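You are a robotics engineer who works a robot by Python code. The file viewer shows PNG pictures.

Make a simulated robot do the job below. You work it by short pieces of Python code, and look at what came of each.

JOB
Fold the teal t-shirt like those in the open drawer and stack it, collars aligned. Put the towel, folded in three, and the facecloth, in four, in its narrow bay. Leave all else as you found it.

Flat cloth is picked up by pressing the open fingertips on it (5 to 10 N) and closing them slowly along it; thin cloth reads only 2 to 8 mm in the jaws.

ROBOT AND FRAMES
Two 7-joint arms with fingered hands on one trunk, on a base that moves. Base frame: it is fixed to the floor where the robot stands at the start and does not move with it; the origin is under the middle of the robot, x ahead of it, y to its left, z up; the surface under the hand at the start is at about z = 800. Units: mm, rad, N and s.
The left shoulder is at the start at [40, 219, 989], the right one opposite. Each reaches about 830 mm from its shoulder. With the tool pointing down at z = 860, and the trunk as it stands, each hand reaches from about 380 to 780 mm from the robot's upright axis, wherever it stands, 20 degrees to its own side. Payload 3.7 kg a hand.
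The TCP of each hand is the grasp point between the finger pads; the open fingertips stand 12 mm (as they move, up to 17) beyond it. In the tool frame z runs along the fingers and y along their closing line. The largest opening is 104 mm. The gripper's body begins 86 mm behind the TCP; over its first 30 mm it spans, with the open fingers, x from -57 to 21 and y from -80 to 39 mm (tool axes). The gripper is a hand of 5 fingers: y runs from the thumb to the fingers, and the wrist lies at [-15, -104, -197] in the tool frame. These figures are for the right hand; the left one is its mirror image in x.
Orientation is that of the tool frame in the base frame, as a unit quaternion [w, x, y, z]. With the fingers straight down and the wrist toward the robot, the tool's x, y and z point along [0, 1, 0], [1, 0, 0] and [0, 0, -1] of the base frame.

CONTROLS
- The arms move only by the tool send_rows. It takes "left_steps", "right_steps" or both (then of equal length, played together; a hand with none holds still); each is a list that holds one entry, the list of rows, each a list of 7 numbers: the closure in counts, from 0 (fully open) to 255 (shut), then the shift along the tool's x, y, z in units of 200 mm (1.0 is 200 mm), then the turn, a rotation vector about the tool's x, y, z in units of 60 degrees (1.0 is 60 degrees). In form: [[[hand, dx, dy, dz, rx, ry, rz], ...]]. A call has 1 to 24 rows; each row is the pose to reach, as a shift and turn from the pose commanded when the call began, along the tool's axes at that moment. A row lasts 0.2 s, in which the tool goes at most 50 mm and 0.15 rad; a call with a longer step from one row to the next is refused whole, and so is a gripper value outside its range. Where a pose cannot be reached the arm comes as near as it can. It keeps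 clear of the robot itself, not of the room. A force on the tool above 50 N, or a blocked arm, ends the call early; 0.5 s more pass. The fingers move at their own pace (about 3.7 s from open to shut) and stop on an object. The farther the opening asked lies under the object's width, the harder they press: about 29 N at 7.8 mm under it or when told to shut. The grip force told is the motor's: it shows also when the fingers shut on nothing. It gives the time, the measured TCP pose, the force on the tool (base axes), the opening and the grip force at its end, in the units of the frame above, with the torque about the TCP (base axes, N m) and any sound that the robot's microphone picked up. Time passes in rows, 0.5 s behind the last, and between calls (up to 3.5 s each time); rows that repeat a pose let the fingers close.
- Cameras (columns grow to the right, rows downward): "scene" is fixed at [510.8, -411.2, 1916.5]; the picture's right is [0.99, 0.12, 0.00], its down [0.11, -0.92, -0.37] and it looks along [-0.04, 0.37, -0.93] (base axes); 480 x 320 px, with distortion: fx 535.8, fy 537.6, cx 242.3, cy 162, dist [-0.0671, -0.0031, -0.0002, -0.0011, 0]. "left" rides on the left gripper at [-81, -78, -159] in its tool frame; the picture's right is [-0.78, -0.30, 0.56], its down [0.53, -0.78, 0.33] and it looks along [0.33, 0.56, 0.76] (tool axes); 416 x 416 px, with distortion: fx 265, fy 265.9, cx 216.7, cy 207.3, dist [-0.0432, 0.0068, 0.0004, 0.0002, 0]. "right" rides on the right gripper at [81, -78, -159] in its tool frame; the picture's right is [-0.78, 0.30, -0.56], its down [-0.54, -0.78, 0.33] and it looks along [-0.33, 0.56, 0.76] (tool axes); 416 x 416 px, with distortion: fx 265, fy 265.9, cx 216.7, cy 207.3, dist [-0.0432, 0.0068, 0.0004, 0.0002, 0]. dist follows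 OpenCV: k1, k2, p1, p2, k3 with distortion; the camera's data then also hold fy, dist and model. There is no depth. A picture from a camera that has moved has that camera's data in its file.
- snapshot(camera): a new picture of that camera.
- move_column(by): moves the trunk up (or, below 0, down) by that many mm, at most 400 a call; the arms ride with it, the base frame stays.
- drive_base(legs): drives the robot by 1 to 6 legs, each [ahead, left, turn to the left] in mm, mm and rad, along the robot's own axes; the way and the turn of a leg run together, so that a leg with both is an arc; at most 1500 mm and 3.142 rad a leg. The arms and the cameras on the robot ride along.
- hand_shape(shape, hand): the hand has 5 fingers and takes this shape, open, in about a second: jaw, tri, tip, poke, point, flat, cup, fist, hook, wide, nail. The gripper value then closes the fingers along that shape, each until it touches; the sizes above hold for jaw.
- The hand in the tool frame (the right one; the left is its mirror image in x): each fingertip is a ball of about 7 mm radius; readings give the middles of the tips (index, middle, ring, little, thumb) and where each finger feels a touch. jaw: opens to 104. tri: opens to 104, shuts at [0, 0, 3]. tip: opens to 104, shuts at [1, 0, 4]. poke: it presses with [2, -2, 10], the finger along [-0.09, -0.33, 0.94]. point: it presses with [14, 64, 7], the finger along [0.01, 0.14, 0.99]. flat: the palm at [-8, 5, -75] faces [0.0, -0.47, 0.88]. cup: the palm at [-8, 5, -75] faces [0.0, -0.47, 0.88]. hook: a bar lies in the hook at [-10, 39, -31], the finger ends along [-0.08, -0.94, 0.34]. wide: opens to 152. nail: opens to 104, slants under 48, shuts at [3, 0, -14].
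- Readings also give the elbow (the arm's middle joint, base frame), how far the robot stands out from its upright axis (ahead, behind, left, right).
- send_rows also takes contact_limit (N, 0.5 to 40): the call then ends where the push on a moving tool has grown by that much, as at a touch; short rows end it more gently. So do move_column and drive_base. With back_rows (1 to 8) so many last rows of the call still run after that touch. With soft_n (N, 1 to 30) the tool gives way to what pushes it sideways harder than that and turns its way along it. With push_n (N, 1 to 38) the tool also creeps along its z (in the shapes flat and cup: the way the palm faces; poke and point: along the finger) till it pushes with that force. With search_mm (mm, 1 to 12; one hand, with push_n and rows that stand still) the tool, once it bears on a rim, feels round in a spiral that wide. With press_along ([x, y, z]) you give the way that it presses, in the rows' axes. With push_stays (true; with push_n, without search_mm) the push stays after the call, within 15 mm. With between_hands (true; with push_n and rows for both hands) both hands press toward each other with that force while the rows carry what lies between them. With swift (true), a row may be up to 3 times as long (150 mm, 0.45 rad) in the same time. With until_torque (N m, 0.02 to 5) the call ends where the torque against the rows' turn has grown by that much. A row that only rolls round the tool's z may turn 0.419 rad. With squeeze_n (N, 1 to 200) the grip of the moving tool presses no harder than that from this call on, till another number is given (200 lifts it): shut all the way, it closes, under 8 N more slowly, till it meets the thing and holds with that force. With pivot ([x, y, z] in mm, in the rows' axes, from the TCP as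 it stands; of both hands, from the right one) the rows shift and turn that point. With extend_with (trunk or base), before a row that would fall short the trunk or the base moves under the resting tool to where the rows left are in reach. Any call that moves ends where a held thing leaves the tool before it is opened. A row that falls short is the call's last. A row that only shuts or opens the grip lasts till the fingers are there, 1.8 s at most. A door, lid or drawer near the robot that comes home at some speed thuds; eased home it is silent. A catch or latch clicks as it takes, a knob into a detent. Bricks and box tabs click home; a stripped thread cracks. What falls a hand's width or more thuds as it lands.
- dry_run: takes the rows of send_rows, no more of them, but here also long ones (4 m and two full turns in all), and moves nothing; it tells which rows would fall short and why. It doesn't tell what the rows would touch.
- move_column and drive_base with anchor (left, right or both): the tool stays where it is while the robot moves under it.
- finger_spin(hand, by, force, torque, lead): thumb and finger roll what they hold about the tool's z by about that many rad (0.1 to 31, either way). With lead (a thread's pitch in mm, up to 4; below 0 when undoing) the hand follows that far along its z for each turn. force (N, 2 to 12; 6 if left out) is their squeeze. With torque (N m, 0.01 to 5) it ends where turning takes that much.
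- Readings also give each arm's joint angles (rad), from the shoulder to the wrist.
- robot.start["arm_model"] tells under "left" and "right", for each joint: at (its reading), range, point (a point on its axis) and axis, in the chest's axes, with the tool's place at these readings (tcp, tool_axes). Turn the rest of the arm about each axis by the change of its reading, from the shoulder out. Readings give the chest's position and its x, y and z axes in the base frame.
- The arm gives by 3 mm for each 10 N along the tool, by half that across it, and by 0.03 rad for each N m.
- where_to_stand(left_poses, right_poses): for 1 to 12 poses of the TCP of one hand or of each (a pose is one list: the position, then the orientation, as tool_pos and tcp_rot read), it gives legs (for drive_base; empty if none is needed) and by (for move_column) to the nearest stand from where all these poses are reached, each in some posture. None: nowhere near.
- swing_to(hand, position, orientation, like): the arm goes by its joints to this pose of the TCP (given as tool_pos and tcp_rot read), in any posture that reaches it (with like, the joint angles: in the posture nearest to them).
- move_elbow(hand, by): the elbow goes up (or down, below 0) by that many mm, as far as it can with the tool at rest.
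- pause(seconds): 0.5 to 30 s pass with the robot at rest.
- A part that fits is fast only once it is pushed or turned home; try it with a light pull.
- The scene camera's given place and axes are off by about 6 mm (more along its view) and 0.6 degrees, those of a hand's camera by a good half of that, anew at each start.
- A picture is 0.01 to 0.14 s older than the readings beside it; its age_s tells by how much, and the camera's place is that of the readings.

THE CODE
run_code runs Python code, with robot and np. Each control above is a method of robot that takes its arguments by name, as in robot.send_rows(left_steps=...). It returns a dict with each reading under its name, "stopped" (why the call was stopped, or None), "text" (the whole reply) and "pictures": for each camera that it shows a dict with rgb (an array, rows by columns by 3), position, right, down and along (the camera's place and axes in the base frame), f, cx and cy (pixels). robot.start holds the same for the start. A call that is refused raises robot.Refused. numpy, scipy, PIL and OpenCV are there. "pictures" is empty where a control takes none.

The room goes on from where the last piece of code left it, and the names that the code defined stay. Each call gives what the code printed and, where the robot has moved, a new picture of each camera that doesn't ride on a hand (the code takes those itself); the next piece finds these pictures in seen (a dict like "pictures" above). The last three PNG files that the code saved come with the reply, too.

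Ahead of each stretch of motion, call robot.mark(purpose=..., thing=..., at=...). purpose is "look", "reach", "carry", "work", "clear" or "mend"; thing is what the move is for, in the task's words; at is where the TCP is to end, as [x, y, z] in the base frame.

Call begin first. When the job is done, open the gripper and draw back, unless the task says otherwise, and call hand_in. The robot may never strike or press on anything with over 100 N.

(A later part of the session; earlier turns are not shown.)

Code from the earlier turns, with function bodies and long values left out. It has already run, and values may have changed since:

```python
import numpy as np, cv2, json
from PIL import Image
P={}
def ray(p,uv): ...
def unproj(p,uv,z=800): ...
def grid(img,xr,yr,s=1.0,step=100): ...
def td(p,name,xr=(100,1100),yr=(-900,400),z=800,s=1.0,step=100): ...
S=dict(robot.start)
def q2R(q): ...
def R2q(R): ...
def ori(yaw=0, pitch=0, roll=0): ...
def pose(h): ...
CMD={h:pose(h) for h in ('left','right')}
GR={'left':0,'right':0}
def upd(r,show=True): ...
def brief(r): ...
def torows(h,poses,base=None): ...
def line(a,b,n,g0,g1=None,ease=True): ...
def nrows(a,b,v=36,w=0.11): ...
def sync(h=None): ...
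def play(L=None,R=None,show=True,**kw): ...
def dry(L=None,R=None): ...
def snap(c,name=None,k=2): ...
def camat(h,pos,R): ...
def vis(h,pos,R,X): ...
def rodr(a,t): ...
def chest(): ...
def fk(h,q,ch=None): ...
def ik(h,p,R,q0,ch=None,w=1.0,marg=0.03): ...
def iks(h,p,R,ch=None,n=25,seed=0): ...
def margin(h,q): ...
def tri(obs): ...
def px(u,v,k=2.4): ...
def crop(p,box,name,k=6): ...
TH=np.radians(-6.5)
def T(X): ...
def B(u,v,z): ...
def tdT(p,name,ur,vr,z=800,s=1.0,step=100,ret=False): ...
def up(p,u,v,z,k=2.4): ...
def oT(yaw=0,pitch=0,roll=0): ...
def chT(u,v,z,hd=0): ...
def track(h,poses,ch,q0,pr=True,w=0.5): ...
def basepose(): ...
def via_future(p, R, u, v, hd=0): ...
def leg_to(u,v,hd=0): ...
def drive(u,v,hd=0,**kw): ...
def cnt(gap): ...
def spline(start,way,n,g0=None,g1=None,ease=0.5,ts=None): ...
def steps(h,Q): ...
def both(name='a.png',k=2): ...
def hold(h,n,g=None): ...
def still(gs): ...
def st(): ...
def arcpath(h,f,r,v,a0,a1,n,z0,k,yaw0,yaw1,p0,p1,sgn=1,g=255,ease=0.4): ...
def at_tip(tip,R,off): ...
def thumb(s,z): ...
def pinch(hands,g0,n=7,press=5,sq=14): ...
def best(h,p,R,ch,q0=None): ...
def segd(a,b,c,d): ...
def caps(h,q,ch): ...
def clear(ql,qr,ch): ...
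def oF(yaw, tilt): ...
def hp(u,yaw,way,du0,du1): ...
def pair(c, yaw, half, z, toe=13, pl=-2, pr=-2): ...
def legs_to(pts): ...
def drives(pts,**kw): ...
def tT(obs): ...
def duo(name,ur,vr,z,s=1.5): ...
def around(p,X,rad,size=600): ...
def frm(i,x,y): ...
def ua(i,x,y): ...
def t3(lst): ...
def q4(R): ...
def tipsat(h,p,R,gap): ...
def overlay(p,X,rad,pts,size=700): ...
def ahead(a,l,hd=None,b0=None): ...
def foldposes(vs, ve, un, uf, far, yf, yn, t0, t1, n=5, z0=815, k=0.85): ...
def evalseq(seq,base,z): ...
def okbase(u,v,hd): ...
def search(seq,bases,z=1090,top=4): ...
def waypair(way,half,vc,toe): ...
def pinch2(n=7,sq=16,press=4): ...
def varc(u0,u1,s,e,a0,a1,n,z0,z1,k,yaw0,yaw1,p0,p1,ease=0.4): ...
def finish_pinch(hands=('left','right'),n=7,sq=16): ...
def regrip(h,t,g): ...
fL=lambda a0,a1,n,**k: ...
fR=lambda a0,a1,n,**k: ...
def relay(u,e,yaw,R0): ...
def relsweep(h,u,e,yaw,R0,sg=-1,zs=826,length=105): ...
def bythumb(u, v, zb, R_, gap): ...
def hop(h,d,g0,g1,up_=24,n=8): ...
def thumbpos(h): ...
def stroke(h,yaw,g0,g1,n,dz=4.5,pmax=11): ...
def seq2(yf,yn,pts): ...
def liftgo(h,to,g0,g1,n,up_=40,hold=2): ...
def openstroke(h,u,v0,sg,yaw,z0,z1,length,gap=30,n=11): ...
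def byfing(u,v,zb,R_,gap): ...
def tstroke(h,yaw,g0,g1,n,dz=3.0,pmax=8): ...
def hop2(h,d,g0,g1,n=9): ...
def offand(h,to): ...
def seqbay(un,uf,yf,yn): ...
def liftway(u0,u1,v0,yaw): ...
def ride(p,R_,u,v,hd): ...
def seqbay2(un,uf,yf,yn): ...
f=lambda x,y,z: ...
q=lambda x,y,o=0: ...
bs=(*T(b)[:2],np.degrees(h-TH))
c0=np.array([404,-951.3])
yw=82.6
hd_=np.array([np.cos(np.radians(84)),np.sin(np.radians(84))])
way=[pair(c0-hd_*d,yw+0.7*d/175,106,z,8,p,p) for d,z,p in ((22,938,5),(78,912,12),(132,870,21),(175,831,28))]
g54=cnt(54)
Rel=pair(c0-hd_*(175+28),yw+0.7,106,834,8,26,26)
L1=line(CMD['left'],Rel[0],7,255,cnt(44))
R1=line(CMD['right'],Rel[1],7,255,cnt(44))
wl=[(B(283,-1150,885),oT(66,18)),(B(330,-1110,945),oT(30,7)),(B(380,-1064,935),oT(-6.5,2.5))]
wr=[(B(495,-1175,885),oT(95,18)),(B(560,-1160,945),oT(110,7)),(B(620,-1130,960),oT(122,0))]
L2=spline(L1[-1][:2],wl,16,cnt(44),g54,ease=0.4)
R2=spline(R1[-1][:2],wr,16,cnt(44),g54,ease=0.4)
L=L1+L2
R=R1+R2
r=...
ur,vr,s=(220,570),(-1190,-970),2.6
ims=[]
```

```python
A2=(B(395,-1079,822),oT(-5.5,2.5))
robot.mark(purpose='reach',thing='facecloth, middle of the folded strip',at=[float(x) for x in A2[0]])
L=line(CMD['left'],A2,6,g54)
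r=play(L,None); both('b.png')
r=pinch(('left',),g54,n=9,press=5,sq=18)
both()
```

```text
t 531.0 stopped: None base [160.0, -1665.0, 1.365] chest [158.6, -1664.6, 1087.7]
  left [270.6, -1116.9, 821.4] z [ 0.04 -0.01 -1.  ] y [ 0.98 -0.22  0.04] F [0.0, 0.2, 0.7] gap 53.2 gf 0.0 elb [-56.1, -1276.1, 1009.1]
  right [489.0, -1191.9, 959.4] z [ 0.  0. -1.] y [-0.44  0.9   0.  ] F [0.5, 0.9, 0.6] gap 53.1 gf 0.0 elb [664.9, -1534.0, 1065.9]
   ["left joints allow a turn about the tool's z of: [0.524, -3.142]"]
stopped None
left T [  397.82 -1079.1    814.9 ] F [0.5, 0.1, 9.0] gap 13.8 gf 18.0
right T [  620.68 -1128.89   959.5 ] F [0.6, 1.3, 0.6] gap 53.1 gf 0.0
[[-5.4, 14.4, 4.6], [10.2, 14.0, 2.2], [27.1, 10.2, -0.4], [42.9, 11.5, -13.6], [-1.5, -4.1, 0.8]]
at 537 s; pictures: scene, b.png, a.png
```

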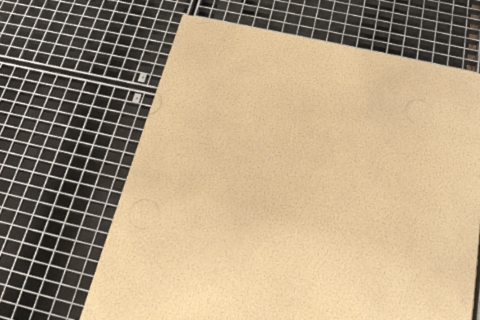

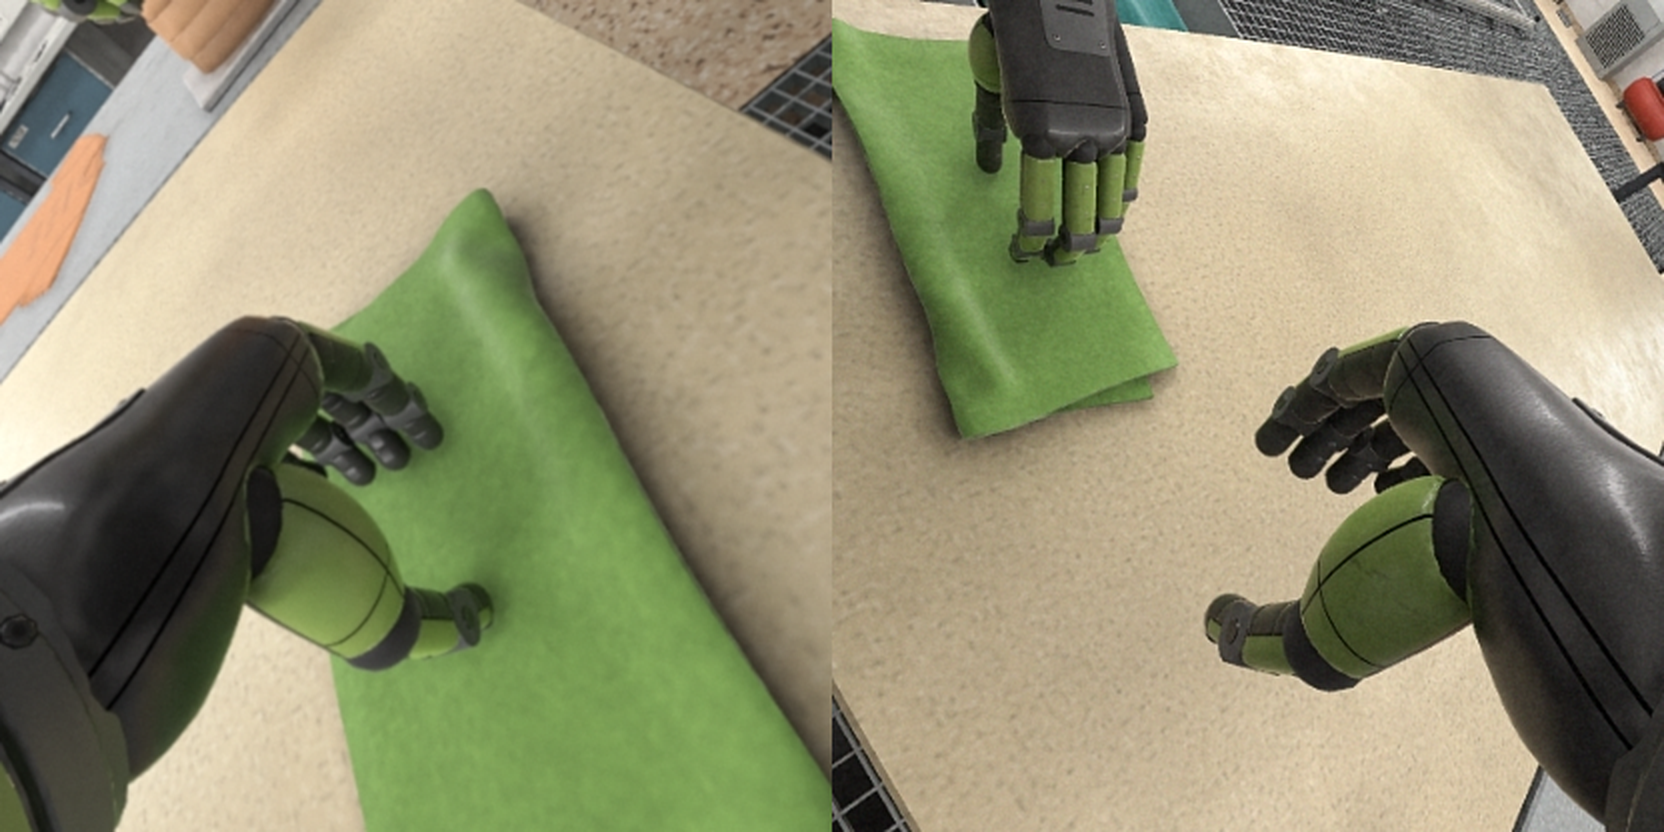

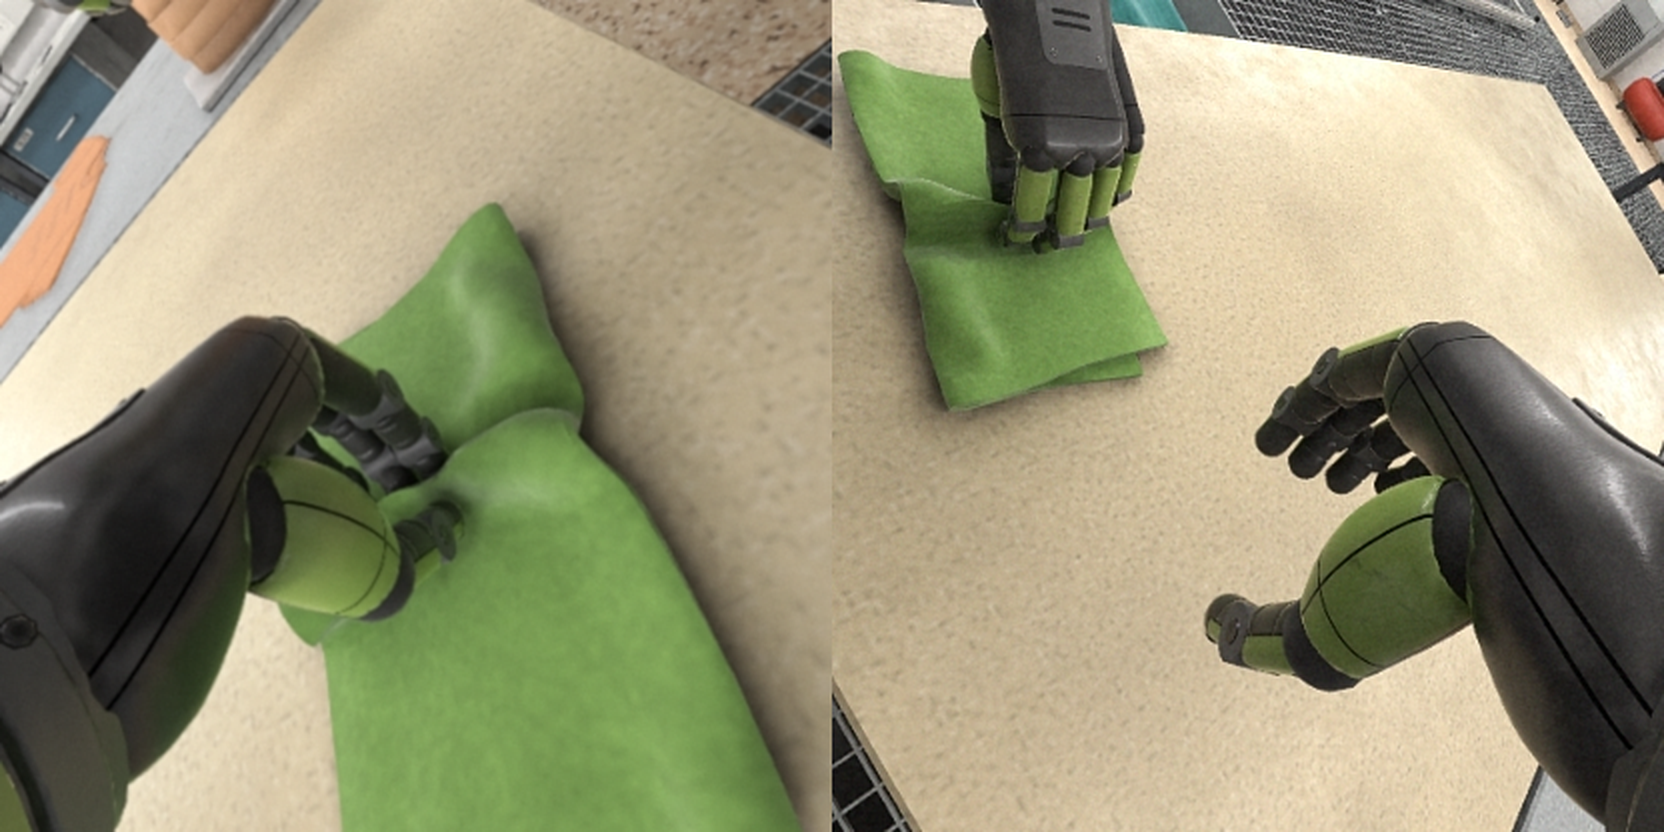

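```python
for nm,xy,z in (('right fold corner',(950,408),815),('right top corner',(1166,344),810),('right bottom corner',(1141,377),806),('left fold corner',(843,52),815),('ridge end',(890,185),830)):
    print(nm,T(unproj(P['right'],q(*xy,832),z))[0].round(0))
U2=(B(397,-1079,975),oT(-5.5,2.5))
robot.mark(purpose='work',thing='facecloth, second fold (in four)',at=[float(x) for x in U2[0]])
L=line(CMD['left'],U2,10,255)
r=play(L,None); st(); both()
```

```text
right fold corner [  503. -1169.   815.]
right top corner [  510. -1024.   810.]
right bottom corner [  524. -1052.   806.]
left fold corner [  272. -1129.   815.]
ridge end [  378. -1146.   830.]
t 539.7 stopped: None base [160.0, -1665.0, 1.365] chest [158.5, -1664.5, 1088.3]
  left [270.7, -1116.7, 974.9] z [ 0.03 -0.01 -1.  ] y [ 0.98 -0.21  0.03] F [-0.1, 0.3, -0.1] gap 8.5 gf 18.3 elb [-49.2, -1266.1, 1085.7]
  right [489.1, -1191.8, 959.4] z [ 0.  0. -1.] y [-0.43  0.9   0.  ] F [0.6, 1.0, 0.6] gap 53.1 gf 0.0 elb [665.0, -1533.9, 1066.8]
   ["left joints allow a turn about the tool's z of: [0.524, -3.142]"]
left T [  395.37 -1078.88   974.9 ] F [-0.1, 0.3, -0.1] gap 8.5 gf 18.3
right T [  620.87 -1128.77   959.4 ] F [0.6, 1.0, 0.6] gap 53.1 gf 0.0
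at 540 s; pictures: scene, a.png
```

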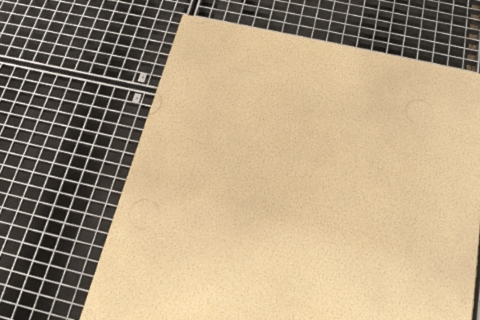

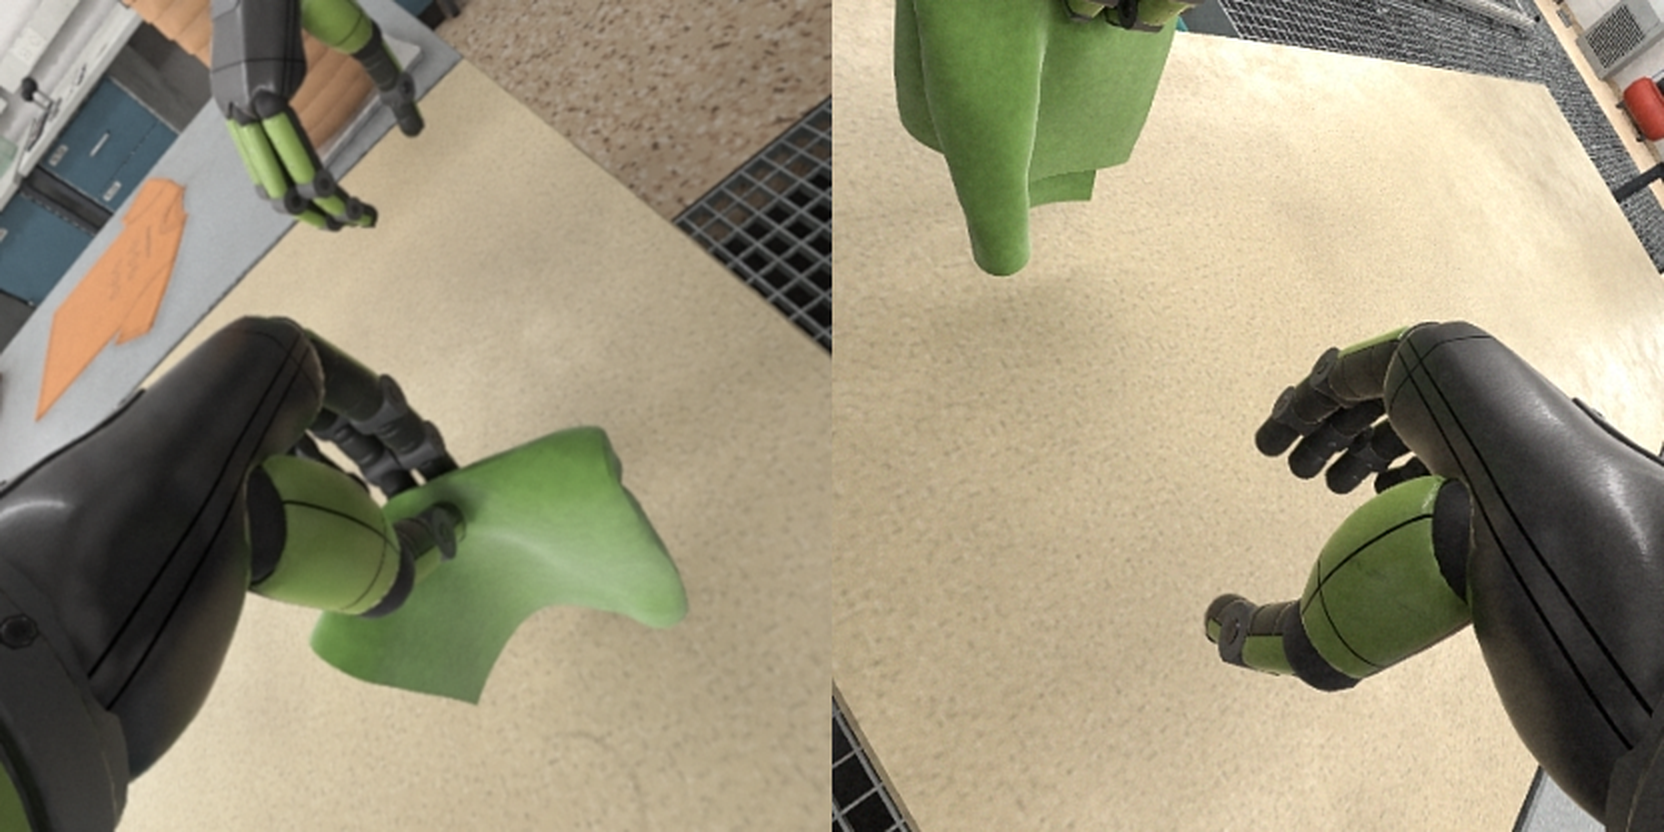

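```python
def onu(pic,pt,u):
    a=T(pic['position']); b=T(unproj(pic,pt,800))[0]; t=(u-a[0])/(b[0]-a[0]); return (a+(b-a)*t).round(0)
for nm,xy in (('outer corner',(1128,162)),('inner corner',(1090,200)),('right tube end',(1000,275)),('left tube end',(915,140))):
    print(nm,[onu(P['right'],q(*xy,832),u).tolist() for u in (340,370,390,410,430,450)])
for nm,xy in (('left free corner',(478,703)),('left tube end',(670,625)),('ridge free end',(313,645)),('ridge fold end',(600,430)),('left edge mid',(550,607))):
    print(nm,[T(unproj(P['left'],q(*xy),z))[0].round(0).tolist() for z in (980,960,940,870,850,830)])
print(S['left_fingertips'], [ (k,S[k]) for k in S if 'touch' in k])
a=Image.fromarray(P['right']['rgb'][0:160,10:200]).resize((950,800),Image.LANCZOS); b=Image.fromarray(P['left']['rgb'][200:360,150:350]).resize((1000,800),Image.LANCZOS)
Image.fromarray(np.hstack([np.array(b),np.array(a)])).save('b.png')
```

```text
outer corner [[340.0, -945.0, 781.0], [370.0, -979.0, 821.0], [390.0, -1002.0, 847.0], [410.0, -1025.0, 874.0], [430.0, -1048.0, 900.0], [450.0, -1071.0, 927.0]]
inner corner [[340.0, -965.0, 734.0], [370.0, -998.0, 779.0], [390.0, -1019.0, 809.0], [410.0, -1040.0, 839.0], [430.0, -1062.0, 870.0], [450.0, -1083.0, 900.0]]
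right tube end [[340.0, -1030.0, 632.0], [370.0, -1055.0, 689.0], [390.0, -1071.0, 727.0], [410.0, -1088.0, 766.0], [430.0, -1104.0, 804.0], [450.0, -1120.0, 842.0]]
left tube end [[340.0, -1116.0, 818.0], [370.0, -1131.0, 853.0], [390.0, -1140.0, 877.0], [410.0, -1150.0, 901.0], [430.0, -1159.0, 924.0], [450.0, -1169.0, 948.0]]
left free corner [[333.0, -1068.0, 980.0], [337.0, -1057.0, 960.0], [341.0, -1046.0, 940.0], [355.0, -1007.0, 870.0], [359.0, -996.0, 850.0], [363.0, -985.0, 830.0]]
left tube end [[326.0, -1127.0, 980.0], [329.0, -1124.0, 960.0], [332.0, -1121.0, 940.0], [343.0, -1110.0, 870.0], [346.0, -1107.0, 850.0], [349.0, -1104.0, 830.0]]
ridge free end [[379.0, -1011.0, 980.0], [389.0, -993.0, 960.0], [398.0, -974.0, 940.0], [433.0, -910.0, 870.0], [443.0, -891.0, 850.0], [453.0, -873.0, 830.0]]
ridge fold end [[382.0, -1142.0, 980.0], [393.0, -1140.0, 960.0], [403.0, -1139.0, 940.0], [439.0, -1135.0, 870.0], [449.0, -1134.0, 850.0], [460.0, -1132.0, 830.0]]
left edge mid [[346.0, -1101.0, 980.0], [351.0, -1094.0, 960.0], [357.0, -1088.0, 940.0], [376.0, -1065.0, 870.0], [382.0, -1058.0, 850.0], [387.0, -1051.0, 830.0]]
[[-6.0, 12.7, 4.1], [10.5, 13.9, 3.9], [28.2, 6.8, 0.8], [43.1, 9.1, -13.1], [-2.0, -5.8, 1.0]] []
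at 540 s; pictures: b.png
```

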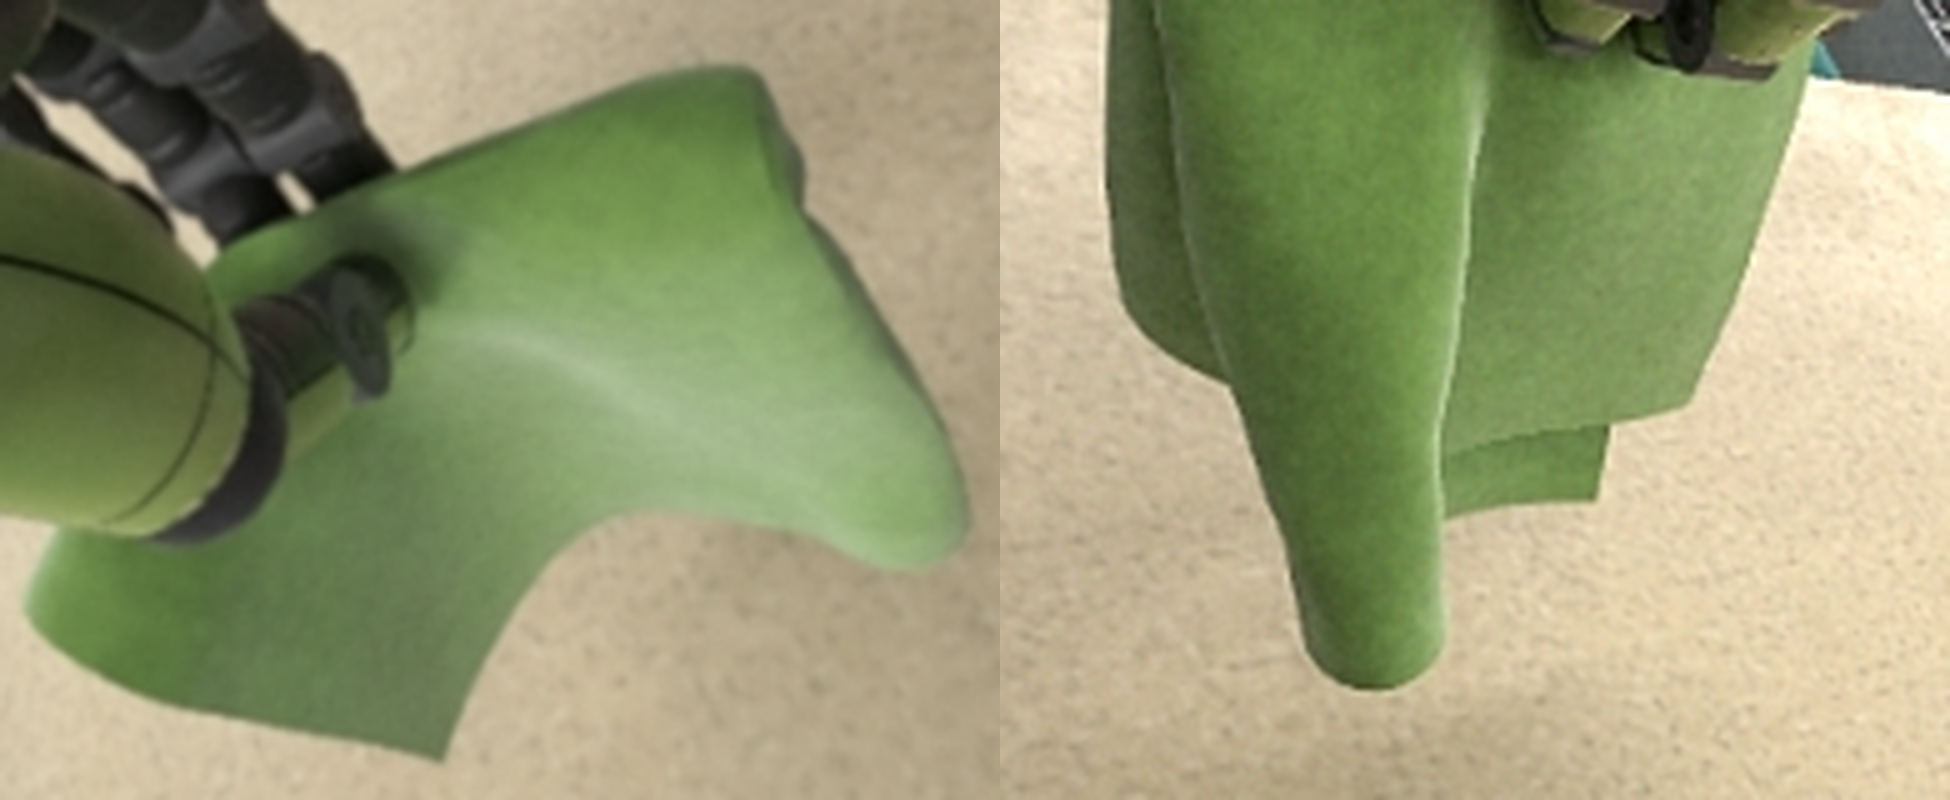

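```python
layL=[(B(100,-1082,840),oT(0,2.5)),(B(85,-1078,775),oT(0,4)),(B(25,-1070,745),oT(0,8)),(B(-35,-1064,702),oT(0,13)),(B(-85,-1062,664),oT(0,18)),(B(-110,-1062,668),oT(0,16))]
def wrist(h,p,R): return T(p+R.apply([15 if h=='left' else -15,-104,-197]))
print([wrist('left',*x).round(0).tolist() for x in layL])
for bs_ in ((-30,-1610,85),(20,-1610,85),(-50,-1560,88),(0,-1580,85),(-50,-1530,90)):
    for tz in (900,950,1000):
        Rv=(B(bs_[0]+250,-1240,tz-70),oT(130,0))
        e=evalseq([(x,Rv) for x in layL],bs_,tz)
        print(bs_,tz,e[:3],np.round(e[3][-2][0],2))
print(S.keys())
print({k:S[k] for k in S if 'stand' in k or 'out' in k})
```

```text
[[-12.0, -1067.0, 1032.0], [-32.0, -1063.0, 964.0], [-105.0, -1055.0, 926.0], [-181.0, -1049.0, 871.0], [-245.0, -1047.0, 819.0], [-264.0, -1047.0, 829.0]]
(-30, -1610, 85) 900 (0.0, 140, 118) [ 0.92  0.48 -0.62  1.29  1.64 -1.39 -1.03]
(-30, -1610, 85) 950 (0.0, 144, 118) [ 0.86  0.48 -0.66  1.23  1.66 -1.33 -1.13]
(-30, -1610, 85) 1000 (0.0, 144, 118) [ 0.82  0.46 -0.7   1.13  1.67 -1.27 -1.26]
(20, -1610, 85) 900 (0.0, 175, 118) [ 0.9   0.57 -0.57  1.28  1.7  -1.45 -1.1 ]
(20, -1610, 85) 950 (0.0, 178, 118) [ 0.84  0.56 -0.62  1.21  1.71 -1.39 -1.21]
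(20, -1610, 85) 1000 (0.0, 180, 118) [ 0.8   0.54 -0.66  1.11  1.73 -1.32 -1.33]
(-50, -1560, 88) 900 (0.0, 128, 85) [ 0.86  0.48 -0.68  1.5   1.62 -1.33 -0.89]
(-50, -1560, 88) 950 (0.0, 132, 85) [ 0.83  0.51 -0.78  1.44  1.66 -1.22 -1.  ]
(-50, -1560, 88) 1000 (0.0, 131, 85) [ 0.78  0.49 -0.82  1.35  1.67 -1.16 -1.12]
(0, -1580, 85) 900 (0.0, 160, 95) [ 0.83  0.6  -0.59  1.45  1.7  -1.39 -0.99]
(0, -1580, 85) 950 (0.0, 163, 95) [ 0.78  0.6  -0.64  1.39  1.71 -1.31 -1.1 ]
(0, -1580, 85) 1000 (0.0, 165, 95) [ 0.73  0.59 -0.69  1.3   1.72 -1.25 -1.22]
(-50, -1530, 90) 900 (2.2, 128, 79) [ 0.85  0.51 -0.73  1.61  1.63 -1.28 -0.83]
(-50, -1530, 90) 950 (2.2, 131, 79) [ 0.78  0.51 -0.78  1.55  1.62 -1.21 -0.94]
(-50, -1530, 90) 1000 (2.2, 130, 79) [ 0.75  0.51 -0.87  1.47  1.66 -1.12 -1.07]
dict_keys(['stopped', 'text', 'clock', 'left_tool_pos', 'left_tcp_rot', 'left_wrist_force', 'left_ft_torque', 'left_finger_gap', 'left_finger_force', 'left_shape', 'left_fingertips', 'left_joint angles', 'left_elbow', 'right_tool_pos', 'right_tcp_rot', 'right_wrist_force', 'right_ft_torque', 'right_finger_gap', 'right_finger_force', 'right_shape', 'right_fingertips', 'right_joint angles', 'right_elbow', 'trunk travel left (down, up)', 'robot x, y, heading', 'stands out', 'chest position', 'chest axes', 'pictures', 'arm_model', "right joints allow a turn about the tool's z of", "left joints allow a turn about the tool's z of", 'left_mean force', 'right_mean force', 'stopped in row 14 (left hand)', 'stopped in row 6 (right hand)', 'stopped in row 1 (left hand)', 'stopped in row 5 (right hand)', 'stopped in row 4 (right hand)', 'cut short'])
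{'stands out': [630.0, 380.0, 360.0, 550.0], "right joints allow a turn about the tool's z of": [3.316, -1.745], "left joints allow a turn about the tool's z of": [0.524, -3.142]}
at 540 s; pictures: none, as the robot has not moved
```

```python
print([j['range'] for j in robot.start['arm_model']['left']['joints']] if 'joints' in robot.start['arm_model']['left'] else robot.start['arm_model']['left'].keys())
def boxd(p,lo,hi): return np.linalg.norm(np.maximum(np.maximum(np.array(lo)-p,p-np.array(hi)),0))
boxes={'panel':((-297,-1205,600),(-281,-300,764)),'rwall':((-281,-1205,600),(203,-1190,704)),'desk':((203,-1260,760),(1000,0,801))}
for bs_ in ((40,-1630,84.7),(0,-1620,84.7),(-30,-1615,84.7)):
    for tz in (960,990,1020):
        Rv=(B(bs_[0]+200,-1275,905),oT(132,0))
        e=evalseq([(x,Rv) for x in layL],bs_,tz); ch=chT(bs_[0],bs_[1],tz,bs_[2]); out={k:999 for k in boxes}
        for ql,qr in e[3]:
            for h,qq in (('left',ql),('right',qr)):
                for a,b,r_ in caps(h,qq,ch)[:3]:
                    for t in np.linspace(0,1,12):
                        p=T(a+(b-a)*t)
                        for k,(lo,hi) in boxes.items(): out[k]=min(out[k],round(boxd(p,lo,hi)-r_))
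        print(bs_,tz,e[:3],out,np.round(e[3][-2][0],2),np.round(e[3][0][0],2))
```

```text
dict_keys(['at', 'range', 'point', 'axis', 'slides', 'tcp', 'tool_axes'])
(40, -1630, 84.7) 960 (0.0, 183, 82) {'panel': 1, 'rwall': 61, 'desk': 108} [ 0.88  0.54 -0.6   1.06  1.72 -1.43 -1.31] [ 1.34  0.19 -0.83  1.14  1.47 -1.53 -0.65]
(40, -1630, 84.7) 990 (0.0, 183, 82) {'panel': 15, 'rwall': 74, 'desk': 108} [ 0.87  0.53 -0.64  0.99  1.74 -1.39 -1.39] [ 1.3   0.21 -0.88  1.17  1.48 -1.47 -0.67]
(40, -1630, 84.7) 1020 (0.0, 183, 82) {'panel': 18, 'rwall': 87, 'desk': 108} [ 0.86  0.51 -0.69  0.91  1.77 -1.35 -1.48] [ 1.26  0.23 -0.92  1.18  1.49 -1.41 -0.69]
(0, -1620, 84.7) 960 (0.0, 159, 72) {'panel': -4, 'rwall': 57, 'desk': 108} [ 0.86  0.51 -0.63  1.15  1.69 -1.36 -1.22] [ 1.36  0.11 -0.87  1.11  1.44 -1.49 -0.6 ]
(0, -1620, 84.7) 990 (0.0, 159, 72) {'panel': 9, 'rwall': 69, 'desk': 108} [ 0.84  0.49 -0.66  1.09  1.7  -1.33 -1.3 ] [ 1.3   0.13 -0.89  1.14  1.43 -1.45 -0.62]
(0, -1620, 84.7) 1020 (0.0, 159, 72) {'panel': 18, 'rwall': 82, 'desk': 108} [ 0.83  0.48 -0.7   1.01  1.73 -1.29 -1.38] [ 1.27  0.15 -0.94  1.15  1.44 -1.38 -0.64]
(-30, -1615, 84.7) 960 (0.0, 143, 68) {'panel': -5, 'rwall': 57, 'desk': 108} [ 0.86  0.47 -0.66  1.19  1.66 -1.32 -1.17] [ 1.38  0.04 -0.89  1.06  1.42 -1.46 -0.58]
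(-30, -1615, 84.7) 990 (0.0, 143, 68) {'panel': 7, 'rwall': 69, 'desk': 108} [ 0.83  0.46 -0.68  1.13  1.67 -1.29 -1.24] [ 1.32  0.06 -0.91  1.08  1.41 -1.42 -0.6 ]
(-30, -1615, 84.7) 1020 (0.0, 143, 68) {'panel': 17, 'rwall': 81, 'desk': 108} [ 0.82  0.44 -0.72  1.05  1.69 -1.25 -1.32] [ 1.28  0.07 -0.95  1.09  1.41 -1.36 -0.62]
at 540 s; pictures: none, as the robot has not moved
```

```python
print(robot.start['arm_model']['left']['range'])
layL=[(B(112,-1080,830),oT(-3,10)),(B(100,-1078,778),oT(-3,14)),(B(40,-1071,755),oT(-3,14)),(B(-25,-1064,720),oT(-3,13)),(B(-80,-1057,683),oT(-3,12)),(B(-122,-1053,668),oT(-3,11)),(B(-140,-1053,676),oT(-3,10))]
for bs_ in ((40,-1615,84.7),(0,-1610,84.7),(-20,-1600,84.7)):
    for tz in (990,1010):
        Rv=(B(bs_[0]+215,-1255,905),oT(132,0))
        e=evalseq([(x,Rv) for x in layL],bs_,tz); ch=chT(bs_[0],bs_[1],tz,bs_[2]); out={k:999 for k in boxes}
        for ql,qr in e[3]:
            for h,qq in (('left',ql),('right',qr)):
                for a,b,r_ in caps(h,qq,ch):
                    for t in np.linspace(0,1,12):
                        p=T(a+(b-a)*t)
                        for k,(lo,hi) in boxes.items(): out[k]=min(out[k],round(boxd(p,lo,hi)-r_))
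        print(bs_,tz,e[:3],out,np.round(e[3][-2][0],2),np.round(e[3][0][0],2))
```

```text
[[-1.15192, 2.96706], [-0.40143, 2.56563], [-2.56563, 2.56563], [0.03491, 2.51327], [-2.86234, 2.86234], [-2.00713, 2.00713], [-3.00197, 3.00197]]
(40, -1615, 84.7) 990 (0.0, 179, 92) {'panel': 26, 'rwall': 94, 'desk': 65} [ 0.91  0.59 -0.71  1.01  1.71 -1.46 -1.39] [ 1.21  0.24 -0.84  1.23  1.55 -1.39 -0.73]
(40, -1615, 84.7) 1010 (0.0, 179, 92) {'panel': 26, 'rwall': 100, 'desk': 65} [ 0.91  0.59 -0.76  0.97  1.74 -1.42 -1.44] [ 1.2   0.27 -0.9   1.23  1.57 -1.34 -0.75]
(0, -1610, 84.7) 990 (0.0, 153, 88) {'panel': 26, 'rwall': 93, 'desk': 65} [ 0.91  0.55 -0.74  1.09  1.68 -1.4  -1.31] [ 1.24  0.16 -0.88  1.18  1.52 -1.35 -0.7 ]
(0, -1610, 84.7) 1010 (0.0, 153, 88) {'panel': 26, 'rwall': 100, 'desk': 65} [ 0.89  0.54 -0.75  1.04  1.68 -1.38 -1.35] [ 1.2   0.16 -0.89  1.18  1.5  -1.33 -0.72]
(-20, -1600, 84.7) 990 (0.0, 141, 79) {'panel': 26, 'rwall': 96, 'desk': 65} [ 0.91  0.57 -0.81  1.16  1.71 -1.34 -1.25] [ 1.26  0.14 -0.94  1.19  1.54 -1.3  -0.66]
(-20, -1600, 84.7) 1010 (0.0, 141, 79) {'panel': 26, 'rwall': 100, 'desk': 65} [ 0.89  0.56 -0.83  1.12  1.72 -1.31 -1.29] [ 1.23  0.15 -0.97  1.19  1.53 -1.27 -0.68]
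at 540 s; pictures: none, as the robot has not moved
```

```python
robot.mark(purpose='carry',thing='facecloth, to the narrow bay',at=[float(x) for x in layL[-2][0]])
r=drive(30,-1618,84.7)
if not r['stopped']:
    r=upd(robot.move_column(by=-88)); sync()
st(); both()
```

```text
leg [-11.19 317.78  -0.  ]
t 543.3 stopped: None base [-156.7, -1614.8, 1.365] chest [-154.8, -1610.7, 1088.4]
  left [-41.7, -1063.3, 974.4] z [ 0.03 -0.01 -1.  ] y [ 0.98 -0.21  0.03] F [0.0, 0.3, 0.0] gap 8.5 gf 18.5 elb [-361.1, -1212.0, 1085.9]
  right [176.2, -1138.9, 959.7] z [ 0.  0. -1.] y [-0.43  0.9   0.  ] F [0.5, 0.9, 0.7] gap 53.1 gf 0.1 elb [352.1, -1481.2, 1066.9]
base T [   27.11 -1622.16     0.  ] 84.70873903535737
t 545.1 stopped: None base [-156.8, -1614.8, 1.365] chest [-154.6, -1611.7, 1001.9]
  left [-41.7, -1063.6, 887.6] z [ 0.03 -0.01 -1.  ] y [ 0.98 -0.21  0.03] F [-0.1, 0.5, 0.0] gap 8.5 gf 17.8 elb [-362.0, -1212.1, 998.9]
  right [176.3, -1138.8, 872.6] z [ 0.  0. -1.] y [-0.43  0.9   0.  ] F [0.5, 0.7, 0.3] gap 53.1 gf 0.2 elb [352.0, -1480.8, 979.0]
left T [   78.97 -1061.48   887.6 ] F [-0.1, 0.5, 0.0] gap 8.5 gf 17.8
right T [  304.08 -1111.52   872.6 ] F [0.5, 0.7, 0.3] gap 53.1 gf 0.2
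at 546 s; pictures: scene, a.png
```

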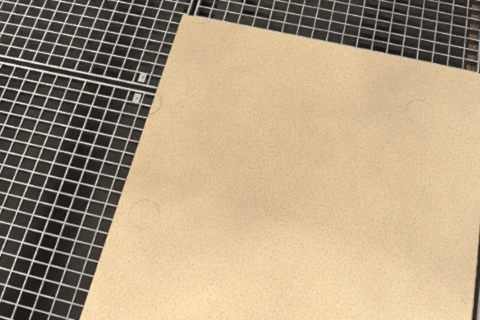

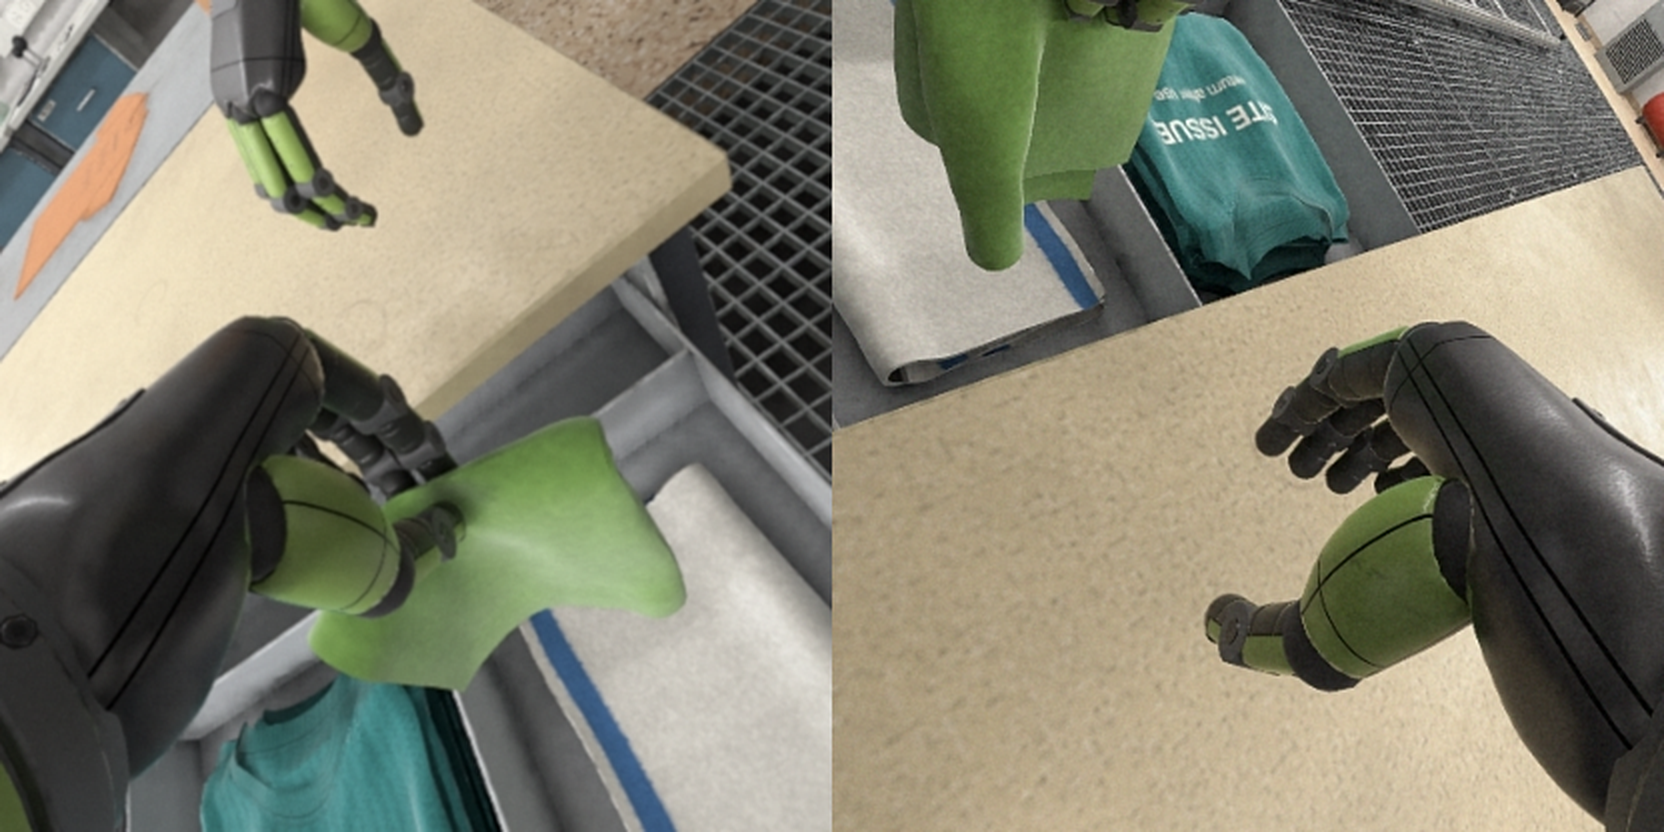

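```python
for nm,xy in (('towel left edge a',(520,625)),('towel left edge b',(636,830)),('towel right back',(695,465))):
    print(nm,T(unproj(P['left'],q(*xy),634))[0].round(0))
wl=[(B(102,-1074,830),oT(-4,10)),(B(96,-1076,779),oT(-3,14)),(B(38,-1070,757),oT(-3,14)),(B(-25,-1064,724),oT(-3,13))]
wr=[(B(270,-1190,900),oT(128,0)),(B(235,-1258,900),oT(134,0))]
L=spline(CMD['left'],wl,16,255,ease=0.3); R=spline(CMD['right'],wr,16,GR['right'],ease=0.6)
b,h=basepose(); bs=(*T(b)[:2],np.degrees(h-TH))
print(steps('left',L),steps('right',R), evalseq([(a[:2],b[:2]) for a,b in zip(L[::3]+[L[-1]],R[::3]+[R[-1]])],bs,1002)[:3])
r=dry(L,R)
if 'every row' in r['text']:
    r=play(L,R); st(); both()
```

```text
towel left edge a [ 101. -968.  634.]
towel left edge b [ -44. -980.  634.]
towel right back [  131. -1149.   634.]
(np.float64(23.0), 0.032) (np.float64(13.6), 0.018) (0.0, 152, 95)
every row is in reach
left fingertips at the last pose, as now bent (base frame): [[-132.0, -1063.0, 722.0], [-130.0, -1046.0, 722.0], [-133.0, -1028.0, 724.0], [-132.0, -1013.0, 738.0], [-150.0, -1056.0, 721.0]]
right fingertips at the last pose, as now bent (base frame): [[66.0, -1254.0, 896.0], [79.0, -1243.0, 896.0], [92.0, -1232.0, 900.0], [102.0, -1223.0, 912.0], [112.0, -1305.0, 897.0]]
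t 550.2 stopped: None base [-156.8, -1614.8, 1.365] chest [-155.1, -1612.1, 1000.2]
  left [-145.6, -1054.6, 722.5] z [ 0.22 -0.04 -0.97] y [ 0.96 -0.16  0.22] F [0.0, 0.4, 0.2] gap 7.8 gf 18.0 elb [-463.9, -1251.0, 887.1]
  right [91.5, -1276.6, 899.5] z [-0.  0. -1.] y [-0.61  0.79  0.  ] F [0.6, 0.9, 0.8] gap 53.1 gf 0.1 elb [371.9, -1532.1, 992.0]
   ["left joints allow a turn about the tool's z of: [1.047, -4.189]", "right joints allow a turn about the tool's z of: [2.967, -3.316]"]
left T [  -25.28 -1064.3    722.5 ] F [0.0, 0.4, 0.2] gap 7.8 gf 18.0
right T [  235.43 -1258.04   899.5 ] F [0.6, 0.9, 0.8] gap 53.1 gf 0.1
at 550 s; pictures: scene, a.png
```

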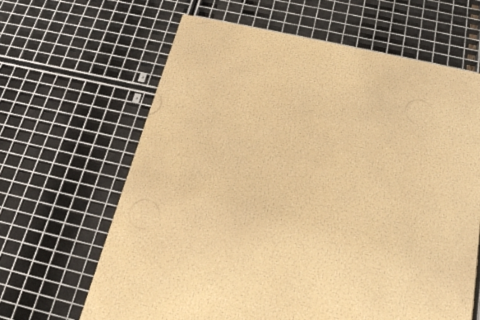

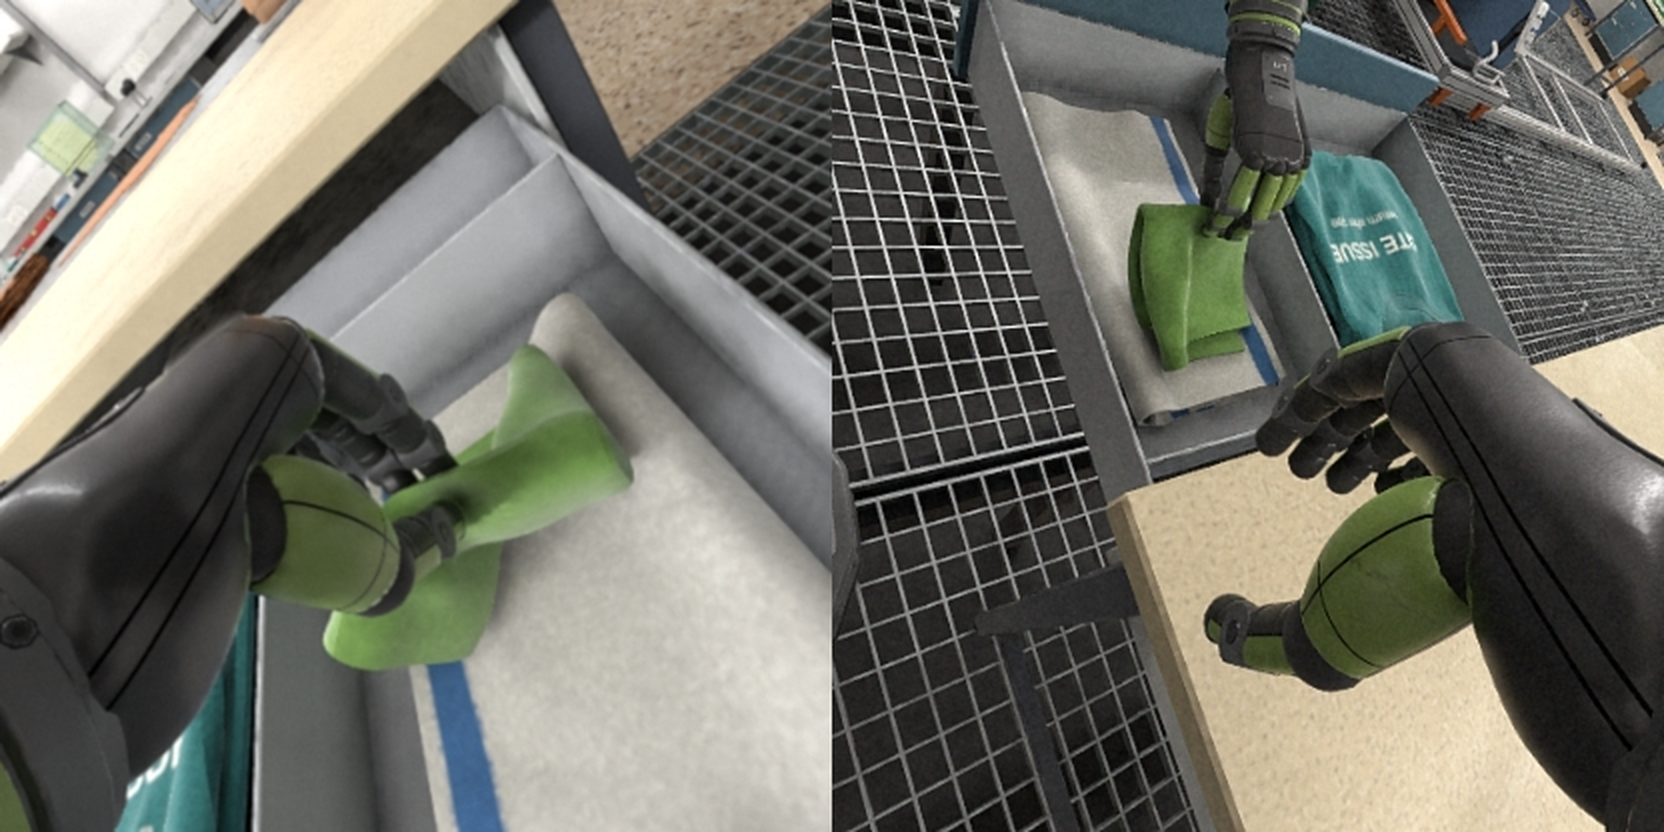

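```python
a=Image.fromarray(P['right']['rgb'][85:205,130:235]).resize((875,1000),Image.LANCZOS); b=Image.fromarray(P['left']['rgb'][160:345,150:335]).resize((1000,1000),Image.LANCZOS)
Image.fromarray(np.hstack([np.array(b),np.array(a)])).save('b.png')
for nm,xy in (('belly',(490,610)),('belly2',(500,548)),('belly3',(465,657))):
    print(nm,[T(unproj(P['left'],q(*xy),z))[0].round(0).tolist() for z in (640,660,680)])
print('tube end',tT([(P['left'],q(525,346)),(P['right'],q(1172,371,832))]))
for nm,xy in (('outer corner',(1250,325)),('inner corner',(1246,348)),('lower half edge',(1135,320)),('lower half edge2',(1129,280))):
    print(nm,[T(unproj(P['right'],q(*xy,832),z))[0].round(0).tolist() for z in (638,650,670)])
```

```text
belly [[-23.0, -1032.0, 640.0], [-34.0, -1042.0, 660.0], [-45.0, -1051.0, 680.0]]
belly2 [[3.0, -1048.0, 640.0], [-10.0, -1056.0, 660.0], [-23.0, -1064.0, 680.0]]
belly3 [[-38.0, -1012.0, 640.0], [-47.0, -1024.0, 660.0], [-57.0, -1035.0, 680.0]]
tube end (array([   94.47, -1116.96,   657.11]), [5.4, 5.4])
outer corner [[49.0, -997.0, 638.0], [54.0, -1008.0, 650.0], [63.0, -1026.0, 670.0]]
inner corner [[75.0, -1015.0, 638.0], [79.0, -1025.0, 650.0], [87.0, -1042.0, 670.0]]
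lower half edge [[31.0, -1131.0, 638.0], [37.0, -1138.0, 650.0], [47.0, -1149.0, 670.0]]
lower half edge2 [[-11.0, -1123.0, 638.0], [-4.0, -1130.0, 650.0], [7.0, -1142.0, 670.0]]
at 550 s; pictures: b.png
```

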